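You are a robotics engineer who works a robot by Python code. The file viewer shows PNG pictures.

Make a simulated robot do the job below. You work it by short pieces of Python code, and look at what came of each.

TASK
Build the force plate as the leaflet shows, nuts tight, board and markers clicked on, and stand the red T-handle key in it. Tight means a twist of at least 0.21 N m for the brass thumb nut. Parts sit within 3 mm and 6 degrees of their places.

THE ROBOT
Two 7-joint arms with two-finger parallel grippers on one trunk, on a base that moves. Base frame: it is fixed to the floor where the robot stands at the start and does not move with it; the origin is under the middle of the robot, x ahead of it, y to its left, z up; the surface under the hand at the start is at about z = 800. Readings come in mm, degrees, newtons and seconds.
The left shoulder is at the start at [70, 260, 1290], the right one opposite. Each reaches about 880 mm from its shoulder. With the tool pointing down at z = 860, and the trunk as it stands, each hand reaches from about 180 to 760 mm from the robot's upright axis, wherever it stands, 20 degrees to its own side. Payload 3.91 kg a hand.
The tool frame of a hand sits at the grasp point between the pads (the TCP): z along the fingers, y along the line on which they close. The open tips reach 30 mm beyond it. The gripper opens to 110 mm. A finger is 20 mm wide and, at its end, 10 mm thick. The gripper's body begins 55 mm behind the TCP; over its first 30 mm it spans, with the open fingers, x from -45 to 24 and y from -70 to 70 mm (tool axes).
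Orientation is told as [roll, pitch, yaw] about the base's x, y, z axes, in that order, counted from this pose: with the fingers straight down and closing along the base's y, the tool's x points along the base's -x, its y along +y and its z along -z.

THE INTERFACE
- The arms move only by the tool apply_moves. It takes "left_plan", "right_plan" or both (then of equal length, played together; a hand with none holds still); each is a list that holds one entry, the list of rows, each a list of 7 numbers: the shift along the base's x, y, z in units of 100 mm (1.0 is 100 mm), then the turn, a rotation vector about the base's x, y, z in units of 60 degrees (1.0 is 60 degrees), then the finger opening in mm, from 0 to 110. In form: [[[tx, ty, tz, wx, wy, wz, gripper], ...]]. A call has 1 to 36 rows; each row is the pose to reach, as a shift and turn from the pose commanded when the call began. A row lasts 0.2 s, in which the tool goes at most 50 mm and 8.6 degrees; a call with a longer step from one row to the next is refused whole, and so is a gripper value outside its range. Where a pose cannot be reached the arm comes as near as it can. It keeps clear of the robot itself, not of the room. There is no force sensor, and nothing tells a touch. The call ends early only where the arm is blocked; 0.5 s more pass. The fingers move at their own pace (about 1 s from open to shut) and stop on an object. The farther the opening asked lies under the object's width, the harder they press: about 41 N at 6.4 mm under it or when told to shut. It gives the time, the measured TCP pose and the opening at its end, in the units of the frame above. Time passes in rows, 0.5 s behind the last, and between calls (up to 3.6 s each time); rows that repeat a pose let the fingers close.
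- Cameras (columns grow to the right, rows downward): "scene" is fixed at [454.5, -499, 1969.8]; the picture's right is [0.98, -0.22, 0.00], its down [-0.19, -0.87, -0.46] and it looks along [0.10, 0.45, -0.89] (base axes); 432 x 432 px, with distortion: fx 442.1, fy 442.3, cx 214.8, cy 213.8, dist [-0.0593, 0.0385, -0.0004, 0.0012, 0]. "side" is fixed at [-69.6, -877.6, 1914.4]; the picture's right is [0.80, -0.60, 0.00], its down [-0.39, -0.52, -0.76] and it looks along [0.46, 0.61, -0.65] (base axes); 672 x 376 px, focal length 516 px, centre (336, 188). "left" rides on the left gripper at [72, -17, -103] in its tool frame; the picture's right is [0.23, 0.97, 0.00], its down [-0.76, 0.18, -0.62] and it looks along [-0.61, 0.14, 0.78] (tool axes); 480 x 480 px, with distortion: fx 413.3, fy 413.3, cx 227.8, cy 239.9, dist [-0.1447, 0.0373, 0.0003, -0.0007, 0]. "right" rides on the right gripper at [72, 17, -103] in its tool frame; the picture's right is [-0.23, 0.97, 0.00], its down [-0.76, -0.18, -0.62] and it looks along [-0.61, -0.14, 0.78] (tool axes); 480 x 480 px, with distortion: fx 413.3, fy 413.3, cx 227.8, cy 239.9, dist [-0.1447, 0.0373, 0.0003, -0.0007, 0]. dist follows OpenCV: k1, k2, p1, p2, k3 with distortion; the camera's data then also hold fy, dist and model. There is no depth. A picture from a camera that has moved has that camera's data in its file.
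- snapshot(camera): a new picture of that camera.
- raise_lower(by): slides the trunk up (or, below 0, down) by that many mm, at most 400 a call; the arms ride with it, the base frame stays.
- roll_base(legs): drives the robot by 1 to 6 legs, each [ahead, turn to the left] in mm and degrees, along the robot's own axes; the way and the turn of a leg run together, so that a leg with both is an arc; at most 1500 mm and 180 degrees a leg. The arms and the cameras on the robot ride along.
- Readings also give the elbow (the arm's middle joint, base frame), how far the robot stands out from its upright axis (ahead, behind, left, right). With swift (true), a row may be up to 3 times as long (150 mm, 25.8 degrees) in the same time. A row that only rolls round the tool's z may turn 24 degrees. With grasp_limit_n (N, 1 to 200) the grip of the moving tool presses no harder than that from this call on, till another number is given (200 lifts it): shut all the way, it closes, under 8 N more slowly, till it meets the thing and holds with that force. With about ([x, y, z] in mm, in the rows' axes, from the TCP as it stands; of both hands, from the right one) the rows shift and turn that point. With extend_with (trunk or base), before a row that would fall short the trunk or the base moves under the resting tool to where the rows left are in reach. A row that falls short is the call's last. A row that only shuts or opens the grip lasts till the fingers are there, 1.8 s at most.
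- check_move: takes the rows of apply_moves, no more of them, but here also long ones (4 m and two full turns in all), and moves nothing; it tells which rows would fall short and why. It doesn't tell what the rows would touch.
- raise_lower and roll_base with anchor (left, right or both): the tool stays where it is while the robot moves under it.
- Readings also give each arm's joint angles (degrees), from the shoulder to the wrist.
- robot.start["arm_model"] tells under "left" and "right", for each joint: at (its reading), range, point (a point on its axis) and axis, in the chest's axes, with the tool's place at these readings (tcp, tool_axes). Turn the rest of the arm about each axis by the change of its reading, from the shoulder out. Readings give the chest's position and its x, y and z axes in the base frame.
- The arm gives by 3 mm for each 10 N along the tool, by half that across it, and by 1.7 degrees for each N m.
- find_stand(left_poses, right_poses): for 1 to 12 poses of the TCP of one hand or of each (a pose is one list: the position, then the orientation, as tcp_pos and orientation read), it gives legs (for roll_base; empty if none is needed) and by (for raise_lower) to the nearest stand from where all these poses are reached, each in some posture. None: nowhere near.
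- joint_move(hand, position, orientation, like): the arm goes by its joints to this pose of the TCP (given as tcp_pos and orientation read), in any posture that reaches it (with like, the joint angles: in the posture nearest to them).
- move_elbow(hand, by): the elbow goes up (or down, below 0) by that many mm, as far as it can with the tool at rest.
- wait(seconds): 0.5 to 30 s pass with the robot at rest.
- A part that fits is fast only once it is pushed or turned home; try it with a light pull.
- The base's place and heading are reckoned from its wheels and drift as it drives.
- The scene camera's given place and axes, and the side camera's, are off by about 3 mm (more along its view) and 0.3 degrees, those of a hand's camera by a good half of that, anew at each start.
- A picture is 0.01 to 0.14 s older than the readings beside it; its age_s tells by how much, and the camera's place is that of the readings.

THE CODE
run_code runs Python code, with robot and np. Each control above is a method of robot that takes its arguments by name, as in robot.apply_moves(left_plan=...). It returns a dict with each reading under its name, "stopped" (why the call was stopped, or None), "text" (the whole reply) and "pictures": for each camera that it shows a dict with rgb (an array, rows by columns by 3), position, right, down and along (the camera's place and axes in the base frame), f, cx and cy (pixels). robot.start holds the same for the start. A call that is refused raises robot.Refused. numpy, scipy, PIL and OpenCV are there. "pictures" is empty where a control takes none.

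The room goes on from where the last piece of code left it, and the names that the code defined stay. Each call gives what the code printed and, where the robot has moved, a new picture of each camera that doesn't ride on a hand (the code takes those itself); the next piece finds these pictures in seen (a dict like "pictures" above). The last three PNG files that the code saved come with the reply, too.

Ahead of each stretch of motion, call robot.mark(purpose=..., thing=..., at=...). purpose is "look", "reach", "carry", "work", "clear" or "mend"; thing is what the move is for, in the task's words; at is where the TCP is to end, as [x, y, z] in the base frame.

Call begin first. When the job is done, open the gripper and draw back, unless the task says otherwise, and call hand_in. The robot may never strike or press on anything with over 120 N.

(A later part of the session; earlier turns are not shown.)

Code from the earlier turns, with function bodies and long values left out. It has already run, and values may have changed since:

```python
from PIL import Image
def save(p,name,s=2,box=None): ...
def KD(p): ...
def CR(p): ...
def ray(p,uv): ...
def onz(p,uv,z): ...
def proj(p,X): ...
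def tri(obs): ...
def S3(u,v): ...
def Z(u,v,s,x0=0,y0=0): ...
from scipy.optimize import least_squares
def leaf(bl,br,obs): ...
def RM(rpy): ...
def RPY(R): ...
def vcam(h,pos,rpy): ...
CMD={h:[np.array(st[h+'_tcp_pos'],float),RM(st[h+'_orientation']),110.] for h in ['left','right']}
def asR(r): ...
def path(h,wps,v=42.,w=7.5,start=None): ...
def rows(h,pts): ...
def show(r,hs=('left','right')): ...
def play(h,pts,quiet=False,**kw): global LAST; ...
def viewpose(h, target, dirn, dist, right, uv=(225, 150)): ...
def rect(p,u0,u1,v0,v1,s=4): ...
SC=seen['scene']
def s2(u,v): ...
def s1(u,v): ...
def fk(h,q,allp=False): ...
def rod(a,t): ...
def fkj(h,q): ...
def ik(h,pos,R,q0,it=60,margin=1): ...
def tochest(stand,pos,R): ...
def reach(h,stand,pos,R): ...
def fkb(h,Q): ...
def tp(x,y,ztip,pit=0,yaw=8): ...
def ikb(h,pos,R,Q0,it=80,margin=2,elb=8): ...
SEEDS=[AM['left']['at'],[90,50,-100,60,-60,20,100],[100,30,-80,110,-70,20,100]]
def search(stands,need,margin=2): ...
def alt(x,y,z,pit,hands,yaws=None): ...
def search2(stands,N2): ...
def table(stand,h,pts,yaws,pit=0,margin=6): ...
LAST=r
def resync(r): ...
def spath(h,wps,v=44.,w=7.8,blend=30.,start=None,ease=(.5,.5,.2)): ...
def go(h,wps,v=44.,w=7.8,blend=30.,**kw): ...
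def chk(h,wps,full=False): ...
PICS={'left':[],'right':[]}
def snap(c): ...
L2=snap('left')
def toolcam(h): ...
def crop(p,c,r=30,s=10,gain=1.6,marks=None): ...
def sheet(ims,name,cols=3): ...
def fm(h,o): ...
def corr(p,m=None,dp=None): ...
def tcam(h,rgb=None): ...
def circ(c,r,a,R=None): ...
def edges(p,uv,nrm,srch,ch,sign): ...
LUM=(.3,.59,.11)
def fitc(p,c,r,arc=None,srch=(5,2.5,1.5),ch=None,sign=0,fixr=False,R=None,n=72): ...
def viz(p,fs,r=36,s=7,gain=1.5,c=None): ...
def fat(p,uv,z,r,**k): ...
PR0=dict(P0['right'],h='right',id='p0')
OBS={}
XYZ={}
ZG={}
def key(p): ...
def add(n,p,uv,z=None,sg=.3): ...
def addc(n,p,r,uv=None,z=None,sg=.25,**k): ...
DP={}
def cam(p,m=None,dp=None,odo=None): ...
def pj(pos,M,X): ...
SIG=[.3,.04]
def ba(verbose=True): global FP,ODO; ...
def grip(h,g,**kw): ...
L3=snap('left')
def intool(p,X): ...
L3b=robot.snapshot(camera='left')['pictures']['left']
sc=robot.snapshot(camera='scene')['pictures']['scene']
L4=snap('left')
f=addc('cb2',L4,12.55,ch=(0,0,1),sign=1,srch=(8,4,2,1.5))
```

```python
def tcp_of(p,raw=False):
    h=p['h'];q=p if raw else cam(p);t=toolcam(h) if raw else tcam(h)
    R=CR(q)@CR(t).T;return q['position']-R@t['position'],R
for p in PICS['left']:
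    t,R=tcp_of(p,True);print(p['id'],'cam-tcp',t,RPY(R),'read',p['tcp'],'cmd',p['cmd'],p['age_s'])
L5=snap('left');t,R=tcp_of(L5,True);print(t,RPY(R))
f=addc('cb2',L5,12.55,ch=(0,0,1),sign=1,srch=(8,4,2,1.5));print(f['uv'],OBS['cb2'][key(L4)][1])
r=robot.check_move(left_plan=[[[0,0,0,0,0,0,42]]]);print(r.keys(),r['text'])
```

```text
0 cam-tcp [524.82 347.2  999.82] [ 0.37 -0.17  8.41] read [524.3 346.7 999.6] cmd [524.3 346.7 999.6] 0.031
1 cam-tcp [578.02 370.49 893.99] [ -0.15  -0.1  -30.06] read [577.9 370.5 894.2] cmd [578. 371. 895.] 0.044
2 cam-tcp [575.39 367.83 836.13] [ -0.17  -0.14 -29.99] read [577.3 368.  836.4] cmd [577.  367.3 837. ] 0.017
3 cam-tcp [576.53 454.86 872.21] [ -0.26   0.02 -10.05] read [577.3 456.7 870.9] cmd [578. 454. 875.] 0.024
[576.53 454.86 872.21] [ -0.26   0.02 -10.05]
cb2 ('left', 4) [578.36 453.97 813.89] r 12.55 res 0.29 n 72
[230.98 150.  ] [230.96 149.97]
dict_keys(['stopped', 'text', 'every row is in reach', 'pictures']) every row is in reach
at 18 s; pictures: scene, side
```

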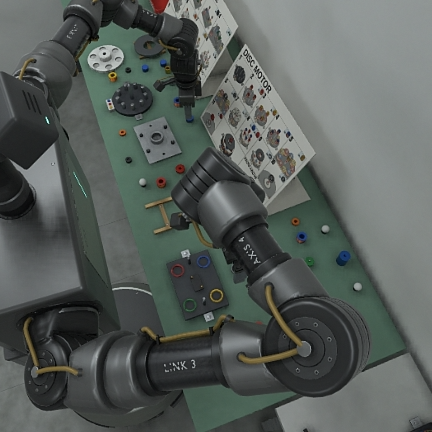

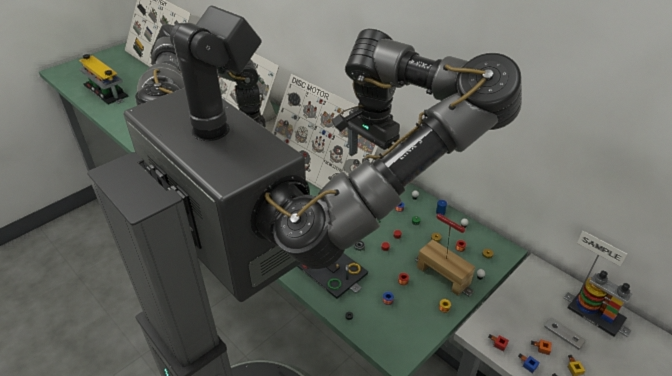

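```python
del OBS['cb2'][key(L5)]
SIG[:]=[.6,.05]
robot.mark(purpose='reach',thing='blue load cell',at=[578.5,454,837.5])
go('left',[((579,453.6,837.7),None,42,15)])
L6=snap('left');print(tcp_of(L6,True)[0])
f=addc('cb2',L6,12.55,ch=(0,0,1),sign=1,srch=(8,4,2,1.5))
f2=addc('bc',L4,14,ch=(-1,0,1),sign=1);f3=addc('bc',L6,14,ch=(-1,0,1),sign=1)
ba(['cb','cb2','pc1','lc']);print({k:v for k,v in DP.items()})
print(intool(L6,XYZ['cb2']))
sheet([viz(L6,f,80,5,1.3),viz(L4,f2,80,5),viz(L6,f3,80,5)],'a.png',2)
```

```text
left pos [578.6, 456.1, 835.9] ori [-0.3, 0.1, -10.0] open 42.4 err [-0.4  2.5 -1.8] q [82.0, 59.9, -121.2, 83.5, -51.8, 0.2, 99.5]
t 19.2 stopped None chest [170.7, -109.2, 1294.2]
[578.6  454.35 836.99]
cb2 ('left', 5) [581.44 453.9  813.89] r 12.94 res 0.37 n 72
bc ('left', 3) [553.76 532.62 817.59] r 14.33 res 0.43 n 72
bc ('left', 5) [555.56 533.23 817.59] r 15.00 res 0.51 n 40
L [-2.87 -0.71 -1.06  0.44  0.01  0.27] +- [0.37 0.53 0.85 0.14 0.12 0.11]
R [ 0.35  1.9   1.23  0.12 -0.01 -0.13] +- [0.41 0.54 0.8  0.13 0.12 0.11]
odo [-0.68  1.45 -0.09] finger [ 9.45 30.09  0.35] rms px 0.1553800898385586 finger rms 0.45550289372781705 dp rms [0.7  0.3  0.56 0.02 0.03 0.02]
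  outlier cb2 ('left', 5) [-0.01 -0.63]
  cb       [576.8  367.09 813.98] +- [0.54 0.34 1.03] 3
  pc1      [529.25 327.31 806.87] +- [0.53 0.41 1.19] 4
  lc       [613.31 453.56 806.75] +- [1.02 0.71 1.69] 4
  cb2      [579.58 454.16 814.  ] +- [0.59 0.38 1.03] 3
{('left', 'p0'): array([ 0.21,  0.27,  0.07,  0.01, -0.01, -0.  ]), ('left', 0): array([-1.22, -0.44, -0.48, -0.02,  0.05, -0.  ]), ('left', 1): array([ 0.56,  0.03, -0.24,  0.  , -0.01,  0.01]), ('right', 0): array([ 0.13,  0.26,  0.13,  0.02, -0.01, -0.  ]), ('right', 'p0'): array([-0.23, -0.21, -0.22, -0.02,  0.02,  0.  ]), ('left', 2): array([ 0.96, -0.42,  0.86, -0.01, -0.02, -0.  ]), ('left', 3): array([ 0.51,  0.2 ,  0.78, -0.01, -0.02,  0.04]), ('left', 5): array([-0.91,  0.32, -0.89,  0.03,  0.03, -0.04])}
[-2.04 -0.14 22.06]
at 19 s; pictures: scene, side, a.png
```

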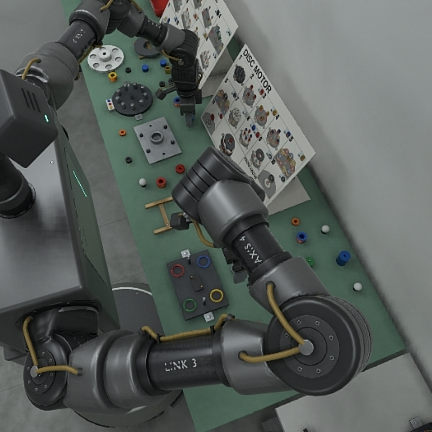

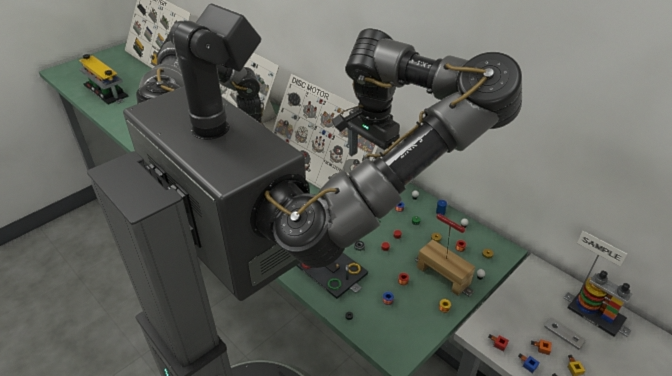

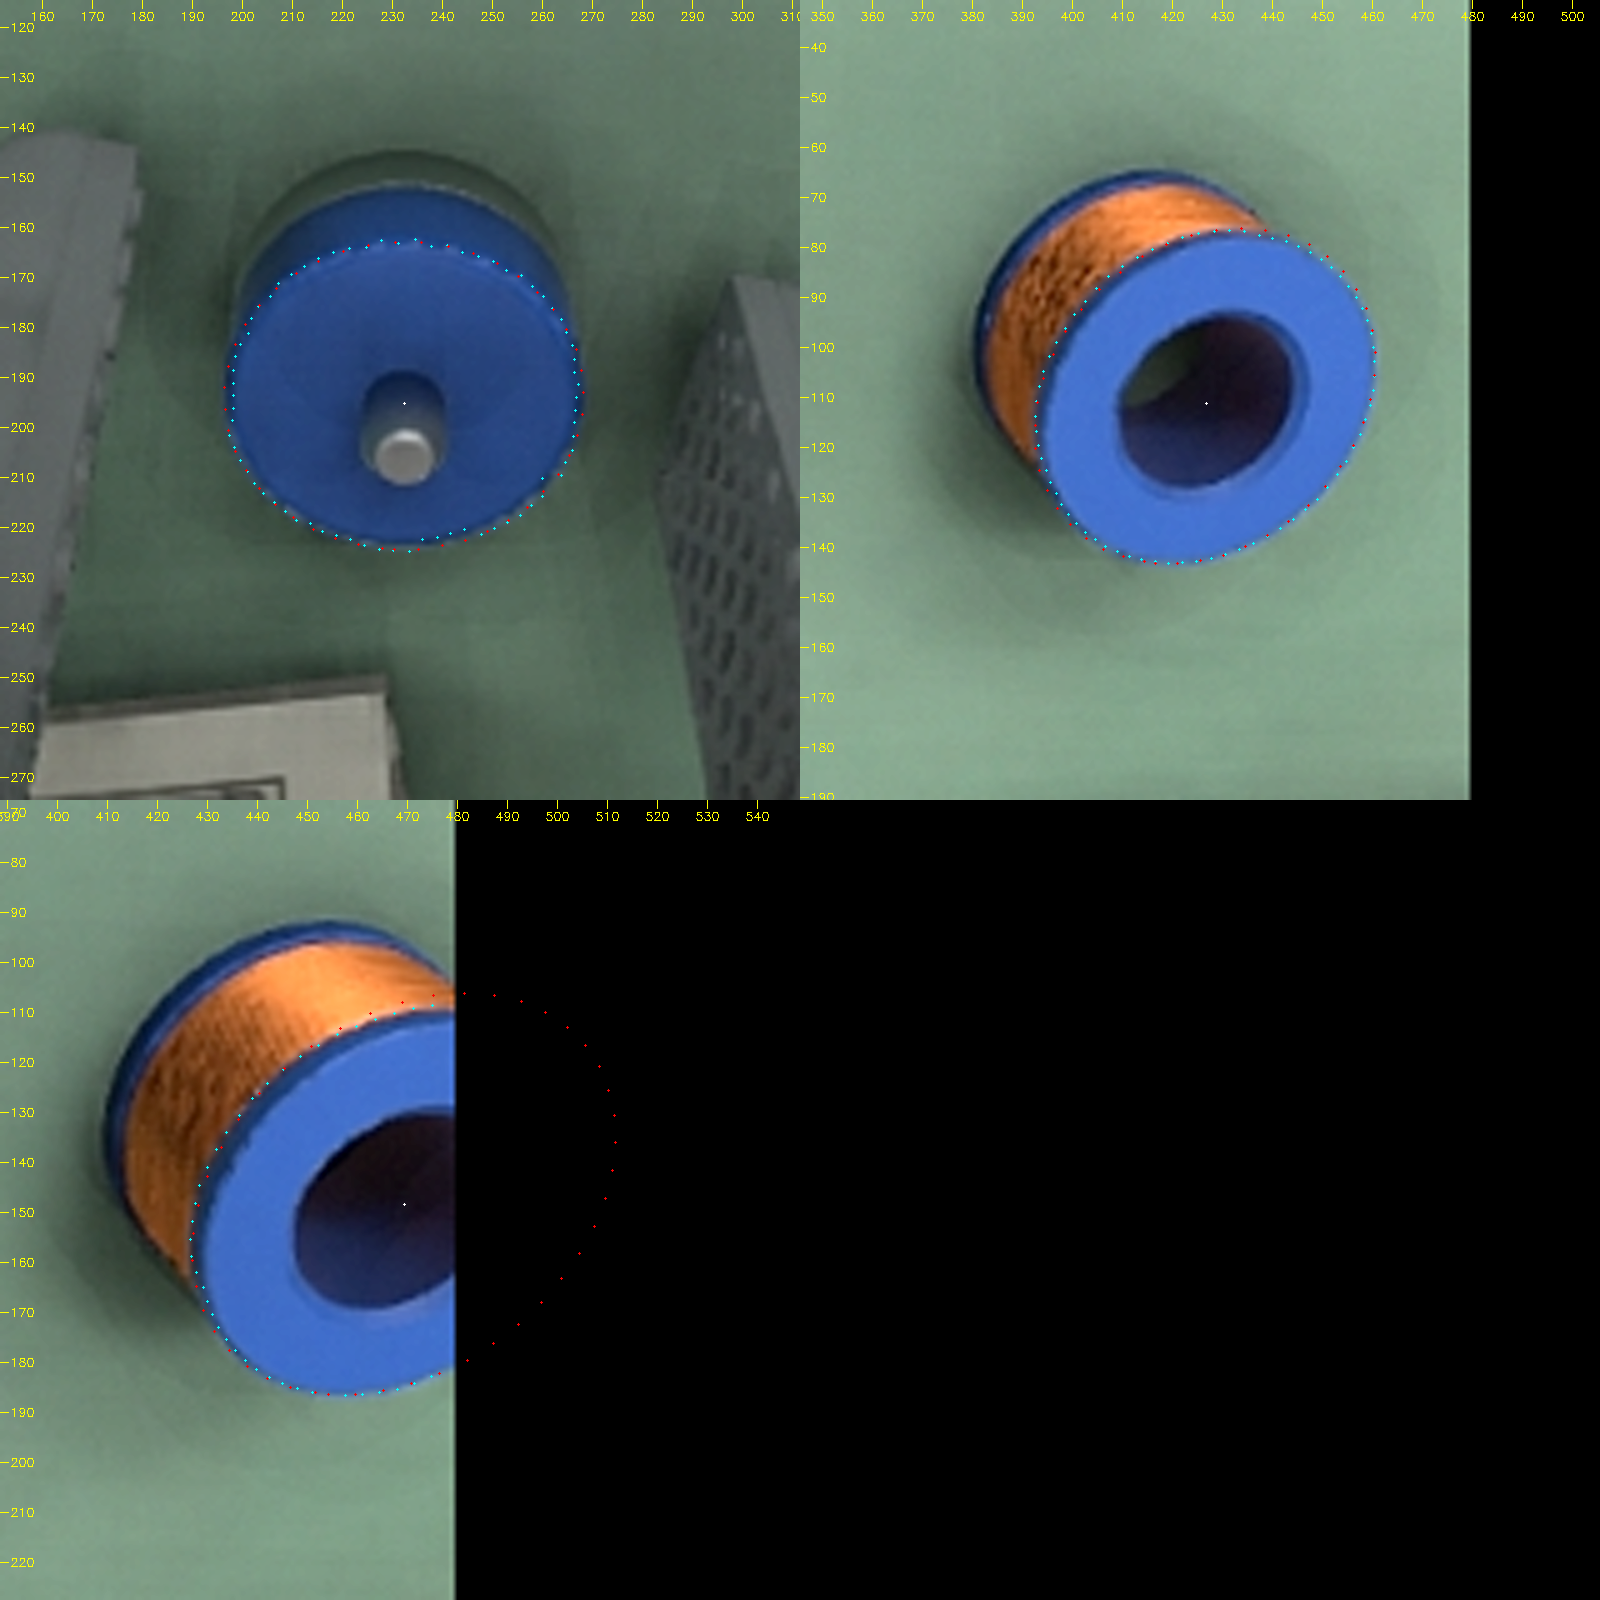

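```python
for n in('bc',):
    for p in(L4,L6): OBS[n].pop(key(p),None)
grip('left',20)
L7=snap('left')
sheet([crop(L7,(232,190),70,7,1.8)],'a.png',1)
```

```text
left pos [578.4, 455.1, 837.2] ori [-0.3, 0.1, -10.0] open 24.0 err [-0.6  1.5 -0.5] q [82.1, 60.0, -121.1, 83.6, -51.9, 0.2, 99.6]
t 20.4 stopped None chest [170.6, -109.3, 1294.2]
at 20 s; pictures: scene, side, a.png
```

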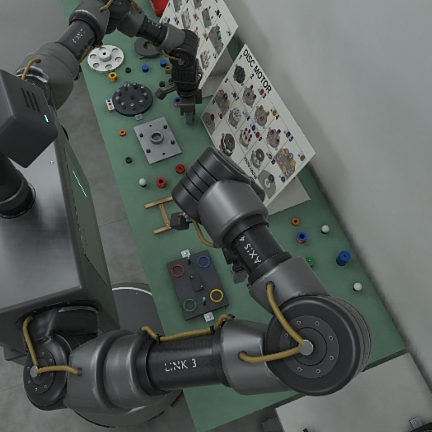

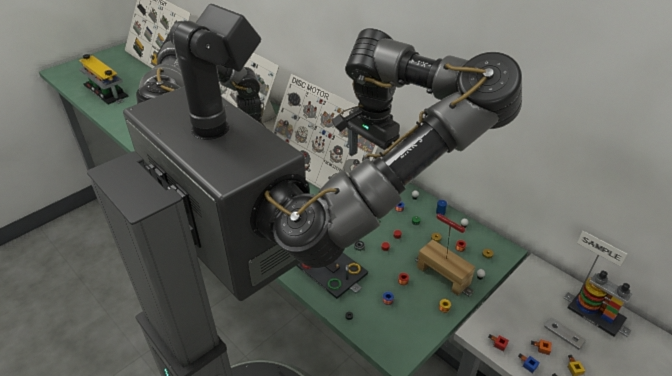

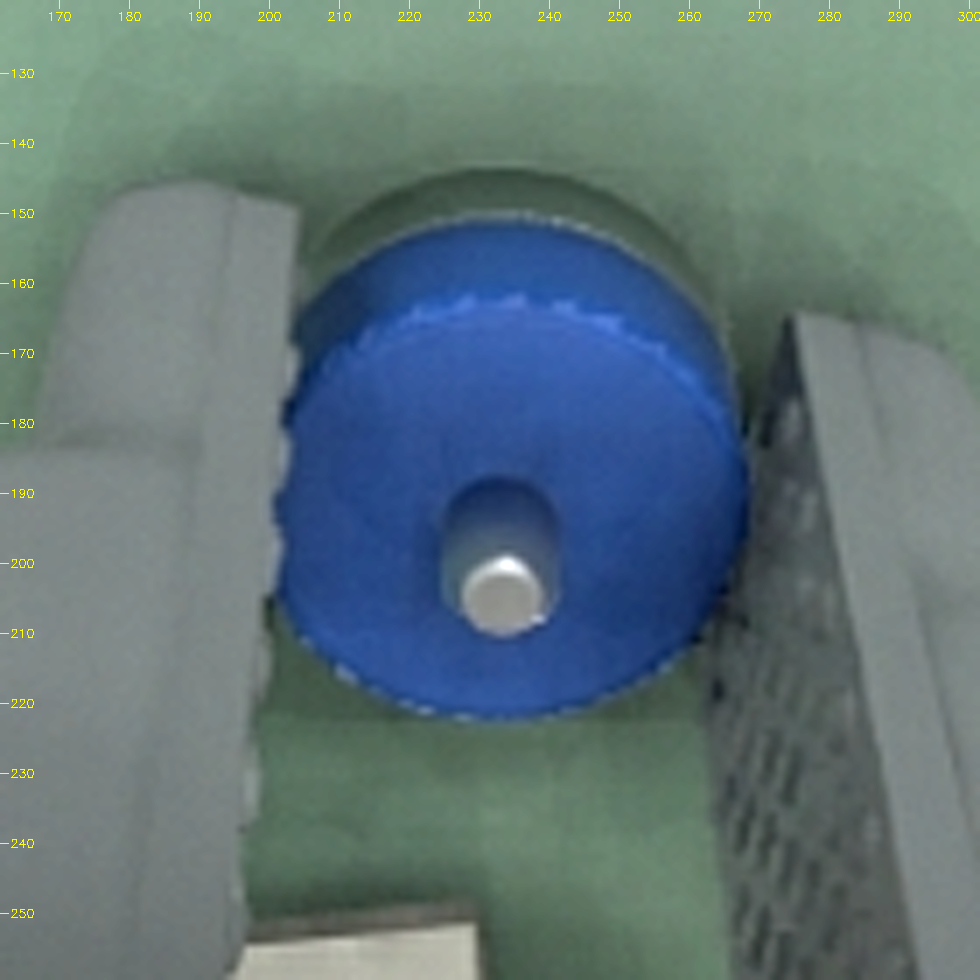

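```python
def fitbody(q,c,circles,R=None,free='xy',zsig=None,srch=(5,2.5,1.5),freer=()):
    """circles: dicts r,dz,arc,ch,sign,(dx,dy). returns centre; free may hold z"""
    c=np.array(c,float);c0=c.copy();R=np.eye(3) if R is None else R;circles=[dict(k) for k in circles]
    for s in srch:
        D=[]
        for k in circles:
            off=R@np.array([k.get('dx',0),k.get('dy',0),k['dz']]);cc=c+off
            n=int(np.clip(k['r']*413/np.linalg.norm(q['position']-cc)*3.5,16,90))
            a=np.linspace(0,2*np.pi,n,endpoint=False);uv=proj(q,circ(cc,k['r'],a,R));cu=proj(q,cc)
            tg=np.roll(uv,-1,0)-np.roll(uv,1,0);nr=np.c_[tg[:,1],-tg[:,0]];nr/=np.linalg.norm(nr,axis=1)[:,None];nr*=np.sign(np.sum(nr*(uv-cu),1))[:,None]
            E,b,ok=edges(q,uv,nr,min(s,k.get('smax',9)),k.get('ch',LUM),k.get('sign',0))
            if k.get('arc') is not None:
                an=np.degrees(np.arctan2(*(uv-cu).T[::-1]));ok&=np.any([(an-a0)%360<=(a1-a0) for a0,a1 in k['arc']],0)
            if ok.sum()<2: D.append(None);continue
            D.append((E[ok],ray(q,E[ok])@R,np.sqrt(np.minimum(b[ok]/np.median(b[ok]),1)),off))
        def f(x,per=False):
            cc=c+R@np.r_[x[:2],x[2] if 'z' in free else 0];out=[]
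            for i,(k,d) in enumerate(zip(circles,D)):
                if d is None: out.append(np.zeros(0));continue
                o=R.T@(q['position']-cc-d[3]);dz=x[3+freer.index((i,'dz'))] if (i,'dz') in freer else 0;dr=x[3+freer.index((i,'r'))] if (i,'r') in freer else 0
                X=o[:2]+d[1][:,:2]*(-(o[2]-dz)/d[1][:,2])[:,None]
                out.append(d[2]*(np.linalg.norm(X,axis=1)-k['r']-dr)/(np.linalg.norm(o)/413))
            if per: return out
            return np.r_[np.concatenate(out),x[2]*1e-3 if zsig is None else (R.T@(cc-c0))[2]/zsig*.5]
        so=least_squares(f,np.zeros(3+len(freer)),loss='cauchy',f_scale=.4 if s<3 else 1.)
        per=f(so.x,True);c=c+R@np.r_[so.x[:2],so.x[2] if 'z' in free else 0]
        for j,(i,kk) in enumerate(freer): circles[i][kk]+=so.x[3+j]
    cur=np.vstack([proj(q,circ(c+R@np.array([k.get('dx',0),k.get('dy',0),k['dz']]),k['r'],np.linspace(0,2*np.pi,int(np.clip(k['r']*8,24,90))),R)) for k in circles])
    return dict(c=c,uv=proj(q,c),E=np.vstack([d[0] for d in D if d is not None]),curve=cur,circles=circles,res=[(round(float(np.median(e)),2),round(float(np.median(np.abs(e))),2)) if len(e) else None for e in per])
UP=[(215,325)];DN=[(35,145)]
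CELL=[dict(r=12.5,dz=0,arc=[(-30,140)],sign=0),dict(r=12.5,dz=-14,arc=UP,sign=-1),dict(r=2.1,dz=7,sign=1,arc=[(-30,210)]),dict(r=3,dz=0,arc=[(200,340)],sign=-1)]
ims=[]
for p in(L2,L4,L6,L7):
    q=cam(p);c=XYZ['cb'] if p is L2 else XYZ['cb2']
    M=[dict(k) for k in CELL]
    if p is not L7: M[0]['arc']=[(-30,210)]
    f=fitbody(q,c,M,freer=[(0,'r'),(1,'dz'),(2,'dz'),(2,'r'),(3,'r')],srch=(4,2.5,1.5,1.5));t,R=tcp_of(p)
    print(f['c'],[(round(k['r'],2),round(k['dz'],2)) for k in f['circles']],f['res'],R.T@(f['c']-t));ims.append(viz(p,f,54,6))
sheet(ims,'a.png',2)
def stand(): 
    c=LAST['chest position'];a=LAST['chest axes'][0];return (c[0],c[1],np.degrees(np.arctan2(a[1],a[0])),c[2])
def myik(h,pos,R,seeds=None,dz=0,margin=3):
    s=list(stand());s[3]+=dz;p,Rr=tochest(s,pos,R);sd=np.array(seeds if seeds is not None else [LAST[h+'_joint angles']]+SEEDS,float)
    Q,e,pts=ikb(h,np.tile(p,(len(sd),1)),np.tile(Rr,(len(sd),1,1)),sd,margin=margin);i=np.argmin(np.maximum(e,.5)+np.arange(len(e))*1e-3)
    return np.round(Q[i],0),round(float(e[i]),1)
for n,a in dict(cg=(806,-117,807,0,8),cgh=(800,-117,870,0,8),cg2=(806,-117,807,-10,8),or2=(808,15,802,0,8),nut2=(875,-340,802,0,8),mk2=(882,-32,812,-20,8),mk3=(908,-218,812,-20,8)).items():
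    print(n,[myik('right',*tp(*a),dz=dz) for dz in(0,-60)])
```

```text
[576.39 366.9  813.98] [(np.float64(12.54), 0), (12.5, np.float64(-13.31)), (np.float64(1.86), np.float64(9.31)), (np.float64(2.08), 0)] [(-0.02, 0.4), (0.03, 0.24), (-0.05, 0.41), (0.02, 0.13)] [ 0.26 -4.06 79.79]
[579.59 454.23 814.  ] [(np.float64(12.94), 0), (12.5, np.float64(-15.62)), (np.float64(1.97), np.float64(7.64)), (np.float64(2.57), 0)] [(-0.02, 0.29), (-0.02, 0.08), (-0.01, 0.07), (-0.03, 0.18)] [-2.62 -0.15 59.01]
[579.41 454.14 814.  ] [(np.float64(12.81), 0), (12.5, np.float64(-14.65)), (np.float64(2.01), np.float64(7.97)), (np.float64(2.39), 0)] [(-0.02, 0.32), (0.01, 0.1), (0.01, 0.06), (0.04, 0.21)] [-1.88 -0.19 22.06]
[580.21 454.67 814.  ] [(np.float64(12.74), 0), (12.5, np.float64(-14.36)), (np.float64(2.01), np.float64(8.04)), (np.float64(2.3), 0)] [(0.0, 0.37), (0.01, 0.07), (-0.01, 0.14), (0.0, 0.21)] [-1.39  0.   22.23]
cg [(array([  77.,  -14., -132.,   26.,  -58.,   27.,  139.]), 0.0), (array([  85.,   -8., -124.,   42.,  -63.,   21.,  143.]), 0.0)]
cgh [(array([  86.,   -6., -122.,   45.,  -64.,   19.,  145.]), 0.0), (array([  93.,   -4., -119.,   53.,  -67.,   19.,  147.]), 0.0)]
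cg2 [(array([  80.,   -3., -121.,   52.,  -54.,    1.,  148.]), 0.0), (array([  87.,    0., -118.,   61.,  -59.,    1.,  152.]), 0.0)]
or2 [(array([  79.,  -20., -140.,   33.,  -41.,   27.,  160.]), 45.5), (array([  86.,  -20., -136.,   37.,  -47.,   29.,  160.]), 35.7)]
nut2 [(array([  75.,    3., -144.,   18.,  -48.,   42.,  126.]), 2.5), (array([  84.,    9., -133.,   31.,  -58.,   32.,  121.]), 0.0)]
mk2 [(array([ 61., -19., -32.,  10., -15., -52.,  46.]), 0.0), (array([  83.,  -20., -140.,   29.,  -45.,   18.,  155.]), 3.4)]
mk3 [(array([  79.,    6., -123.,   43.,  -43.,    2.,  134.]), 0.0), (array([  86.,    9., -120.,   53.,  -48.,   -0.,  137.]), 0.0)]
at 20 s; pictures: a.png
```

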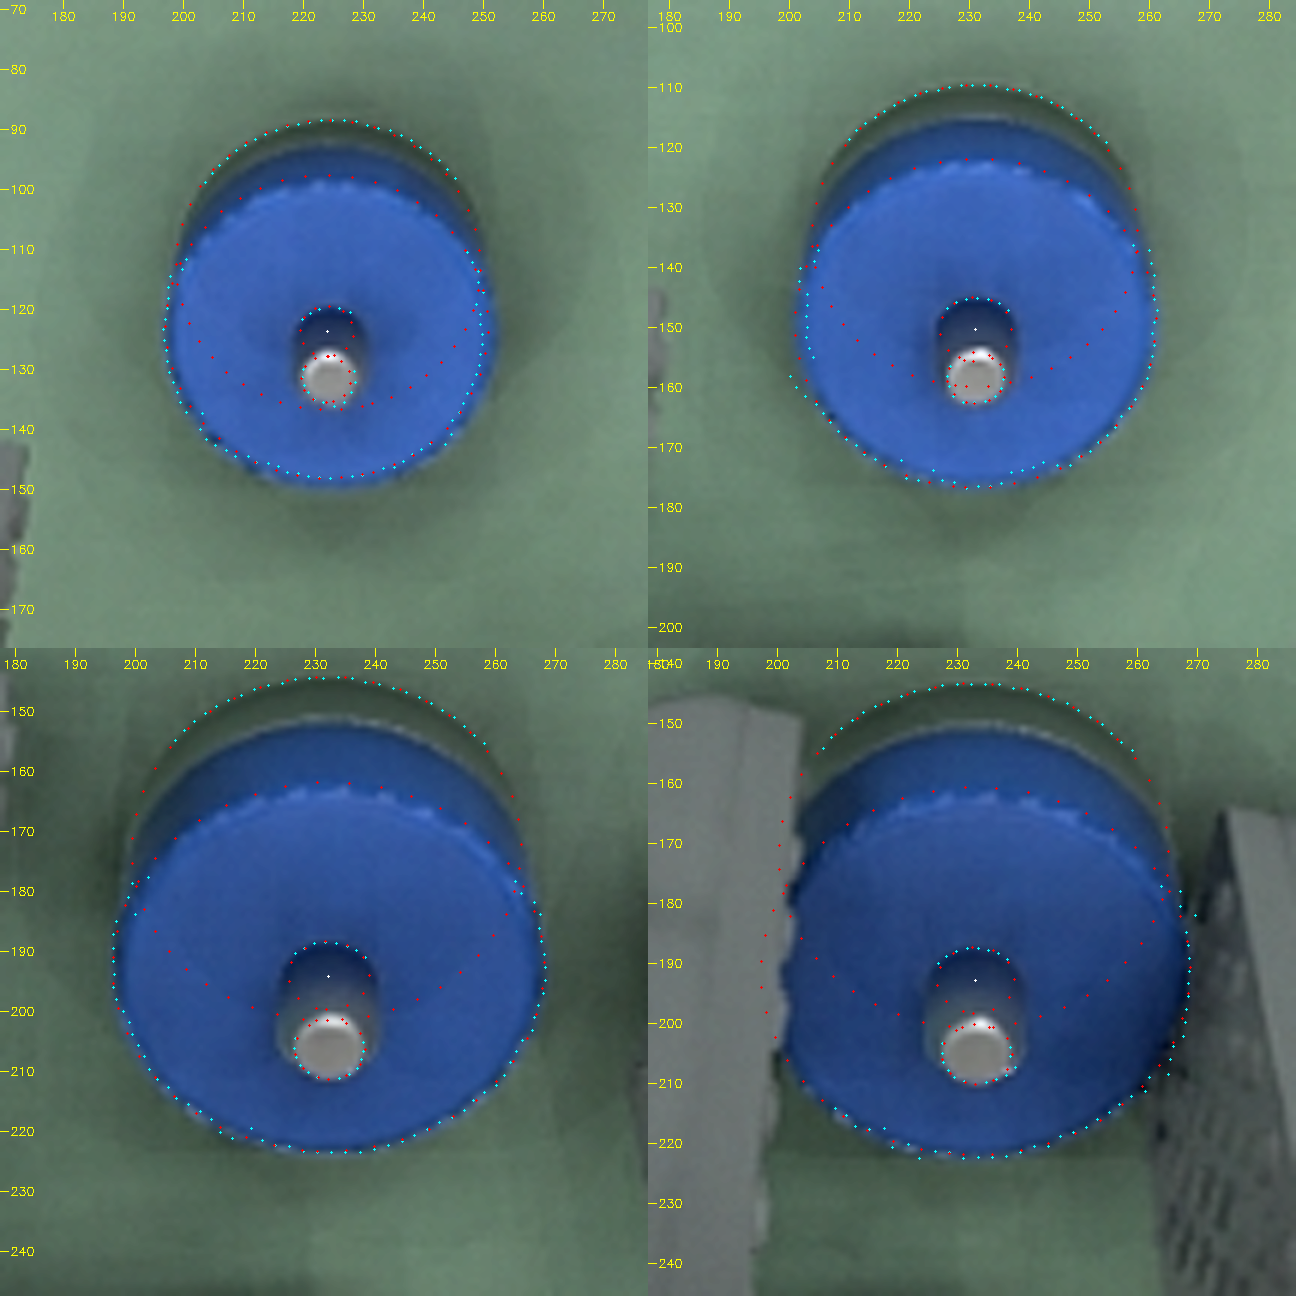

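```python
CELL=[dict(r=2.0,dz=8,sign=1,arc=[(-30,210)]),dict(r=12.8,dz=-14,arc=UP,sign=-1),dict(r=12.8,dz=0,arc=[(20,130)],sign=0)]
HELD={'left':np.array([-1.4,0,22.2]),'right':None}
def world(h,q):
    s=stand();Rz=rod([0,0,1],np.radians(s[2]));o=np.array([s[0],s[1],s[3]]);pos,Rt,J,pts=fkj(h,q);return Rz@pos+o,Rz@Rt,pts@Rz.T+o
tgt=((715,-135,1080),RM((0,0,20)))
qt,e=myik('right',*tgt,seeds=[[105,5,-115,80,-75,20,150]]);print(qt,e)
q0=np.array(LAST['right_joint angles'])
for t in np.linspace(0,1,7):
    p,R,pts=world('right',q0+(qt-q0)*t);print(p,RPY(R),'elbow',pts[3])
print(myik('left',*tp(519,-54,850,0,-37)),myik('left',*tp(519,-54,818,0,-37)),myik('left',*tp(534,-157,850,0,-37)),myik('left',*tp(444,-64,850,0,-37)))
```

```text
[ 107.    8. -109.   90.  -73.   17.  156.] 0.0
[ 549.2  -187.19 1218.67] [0.03 0.04 5.11] elbow [ 587.88 -428.73 1479.94]
[ 570.39 -167.49 1201.81] [ -1.08   2.22 -52.1 ] elbow [ 597.12 -415.66 1467.36]
[ 594.79 -151.33 1181.52] [  -3.9     0.62 -109.51] elbow [ 605.47 -402.75 1454.07]
[ 621.8  -139.31 1158.15] [  -3.11   -3.21 -166.92] elbow [ 612.89 -390.01 1440.14]
[ 650.84 -132.   1132.29] [  0.74  -3.96 135.45] elbow [ 619.34 -377.46 1425.66]
[ 681.29 -129.79 1104.84] [ 2.38 -1.18 78.06] elbow [ 624.82 -365.11 1410.73]
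[ 712.56 -132.76 1076.89] [ 0.46 -0.03 20.92] elbow [ 629.3  -352.99 1395.41]
(array([  81.,   -1., -113.,  111.,  -71.,  -16.,  159.]), 0.0) (array([  77.,   -1., -115.,  106.,  -70.,  -19.,  154.]), 0.0) (array([  80.,  -15., -111.,   92.,  -72.,  -10.,  155.]), 0.0) (array([  73.,   -3., -108.,  119.,  -81.,  -22.,  169.]), 11.0)
at 20 s; pictures: none, as the robot has not moved
```

```python
def play2(pl,pr,**kw):
    global LAST
    n=max(len(pl),len(pr));pl=pl+[pl[-1]]*(n-len(pl));pr=pr+[pr[-1]]*(n-len(pr))
    for i in range(0,n,36):
        a,b=pl[i:i+36],pr[i:i+36]
        r=robot.apply_moves(left_plan=[rows('left',a)],right_plan=[rows('right',b)],**kw);LAST=r
        if r['stopped']:
            print('STOPPED',r['text']);resync(r);return r
        CMD['left']=[a[-1][0].copy(),a[-1][1].copy(),a[-1][2]];CMD['right']=[b[-1][0].copy(),b[-1][1].copy(),b[-1][2]]
    show(r);return r
robot.mark(purpose='reach',thing='green load cell',at=[715,-135,1080])
r=robot.joint_move(hand='right',position=[715,-135,1080],orientation=[0,0,20],like=qt.tolist());LAST=r
CMD['right']=[np.array([715,-135,1080.]),RM((0,0,20)),110.];show(r)
R2=snap('right')
robot.mark(purpose='carry',thing='blue load cell',at=[518,-54,895])
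play2(spath('left',[((572,450,925),None,None),((518,-54,925),(0,0,-42),None),((518,-54,895),None,None,25)]),spath('right',[((795,-118,930),(0,0,12),50),((800,-118,895),(0,0,12),44,25)]))
L8=snap('left');R3=snap('right')
Image.fromarray(np.hstack([L8['rgb'],R3['rgb']])).resize((1920,960),Image.BICUBIC).save('a.png');save(R2,'r.png',2)
```

```text
left pos [578.5, 455.2, 837.2] ori [-0.2, 0.1, -10.0] open 24.0 err [-0.5  1.6 -0.5] q [82.6, 60.2, -121.0, 84.1, -52.4, 0.1, 99.7]
right pos [714.9, -136.2, 1080.5] ori [0.2, 0.0, 19.8] open 110.0 err [-0.1 -1.2  0.5] q [106.2, 8.4, -105.9, 88.8, -76.7, 16.3, 155.4]
t 26.6 stopped None chest [170.0, -109.9, 1290.1]
left pos [516.0, -54.8, 894.9] ori [-0.3, -0.1, -41.6] open 24.0 err [-2.  -0.8 -0.1] q [87.0, -2.2, -115.6, 114.3, -67.4, -12.9, 157.7]
right pos [799.9, -117.2, 893.9] ori [0.1, 0.0, 11.7] open 44.1 err [-0.1  0.8 -1.1] q [86.1, -5.9, -121.4, 46.1, -64.0, 18.0, 140.6]
t 30.5 stopped None chest [170.4, -109.3, 1286.1]
at 31 s; pictures: scene, side, a.png, r.png
```

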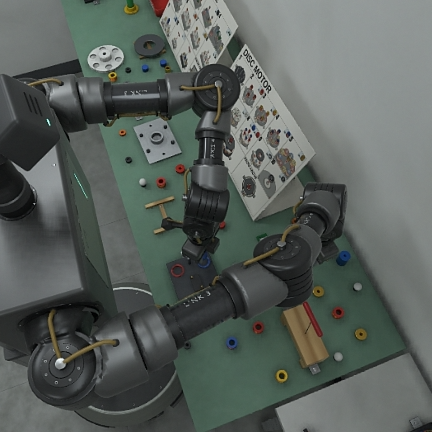

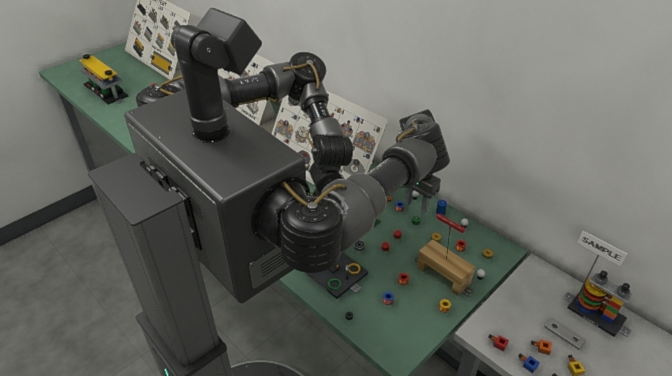

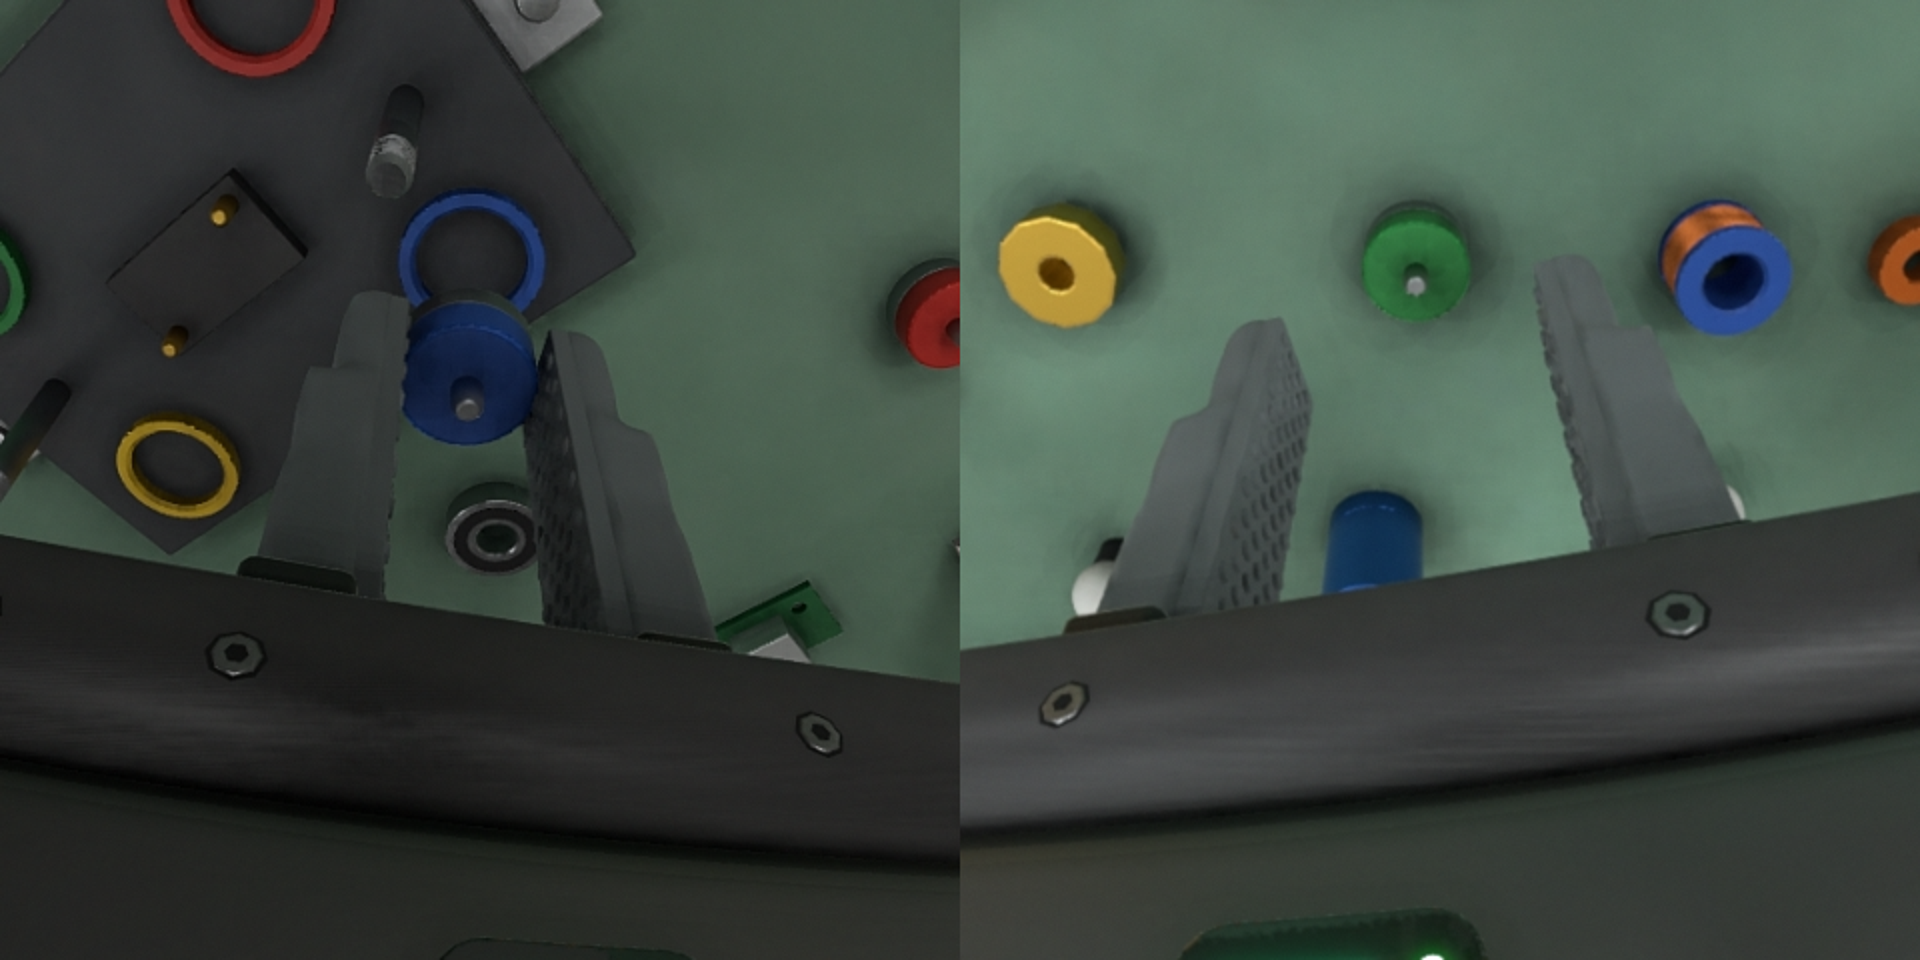

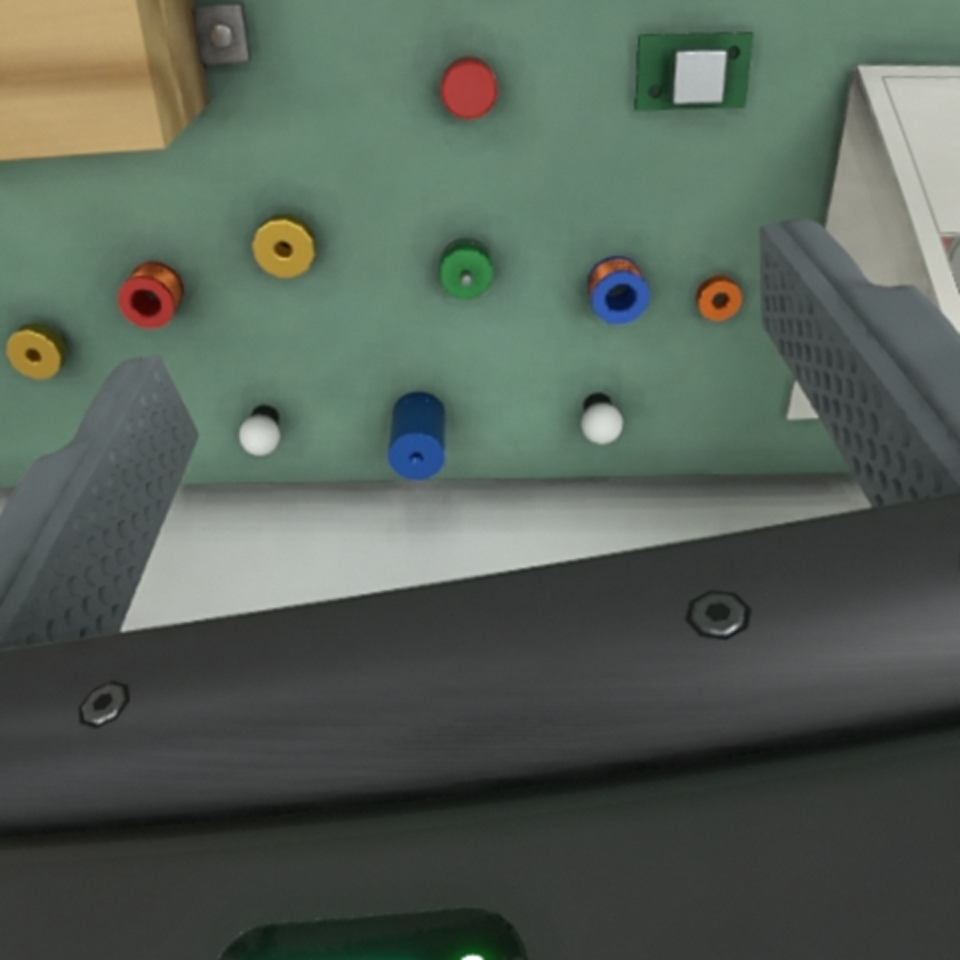

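```python
def addb(n,p,model,uv=None,z=None,sg=.3,quiet=False,**k):
    q=cam(p)
    c=XYZ[n] if uv is None else onz(q,uv,z if z is not None else XYZ[n][2])
    f=fitbody(q,c,model,**k);add(n,p,f['uv'],c[2],sg);f['p']=p
    if not quiet: print(n,key(p),f['c'],[(round(float(k['r']),2),round(float(k['dz']),2)) for k in f['circles']],f['res'])
    return f
def RING(ch,arc=None): return [dict(r=17.2,dz=0,ch=ch,sign=1,arc=arc),dict(r=14.2,dz=0,ch=ch,sign=-1,arc=arc)]
CH=dict(b=(.1,.3,.6),y=(.5,.5,0),r=(.8,.2,0),g=(.1,.8,.1))
fs=[addb('rb',L8,RING(CH['b'],[(150,400)]),Z(472,262,2),815,freer=[(0,'r'),(1,'r')],srch=(3,2,1.5)),
addb('ry',L8,RING(CH['y']),Z(177,469,2),815,freer=[(0,'r'),(1,'r')],srch=(3,2,1.5)),
addb('rr',L8,RING(CH['r']),Z(252,-8,2),815,srch=(3,2,1.5),sg=.5)]
for n,uv in(('rb',(593,241)),('ry',(444,293)),('rr',(559,130)),('rg',(398,190))):
    fs.append(addb(n,PR0,RING(CH[n[1]]),Z(*uv,2),815,srch=(1.5,1.2,1),freer=[(0,'r'),(1,'r')]));ZG[n]='ring'
sheet([viz(f['p'],f,48 if f['p'] is L8 else 16,5 if f['p'] is L8 else 15,1.7) for f in fs[:6]],'a.png')
sheet([crop(L8,c,24,11,2.2) for c in[(111,105),(86,171),(196,80),(310,128),(145,120),(86,262)]],'b.png')
sheet([crop(PR0,c,16,14,1.5) for c in[(250,108),(300,100),(203,135),(320,125),(208,162),(300,38)]],'c.png')
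```

```text
rb ('left', 7) [519.34 -55.33 815.  ] [(17.41, 0.0), (14.55, 0.0)] [(-0.01, 0.18), (-0.03, 0.18)]
ry ('left', 7) [ 533.03 -158.14  815.  ] [(17.41, 0.0), (13.1, 0.0)] [(0.02, 0.16), (0.31, 0.76)]
rr ('left', 7) [444.08 -65.82 815.  ] [(17.2, 0.0), (14.2, 0.0)] [(-0.21, 0.24), (0.49, 0.57)]
rb ('right', 'p0') [519.71 -54.09 815.  ] [(17.61, 0.0), (13.74, 0.0)] [(0.01, 0.08), (0.01, 0.12)]
ry ('right', 'p0') [ 533.65 -157.06  815.  ] [(17.78, 0.0), (13.28, 0.0)] [(-0.01, 0.12), (0.0, 0.17)]
rr ('right', 'p0') [444.38 -64.35 815.  ] [(17.6, 0.0), (13.85, 0.0)] [(0.03, 0.08), (0.03, 0.1)]
rg ('right', 'p0') [ 458.69 -167.44  815.  ] [(17.47, 0.0), (13.89, 0.0)] [(0.02, 0.09), (-0.0, 0.14)]
at 31 s; pictures: a.png, b.png, c.png
```

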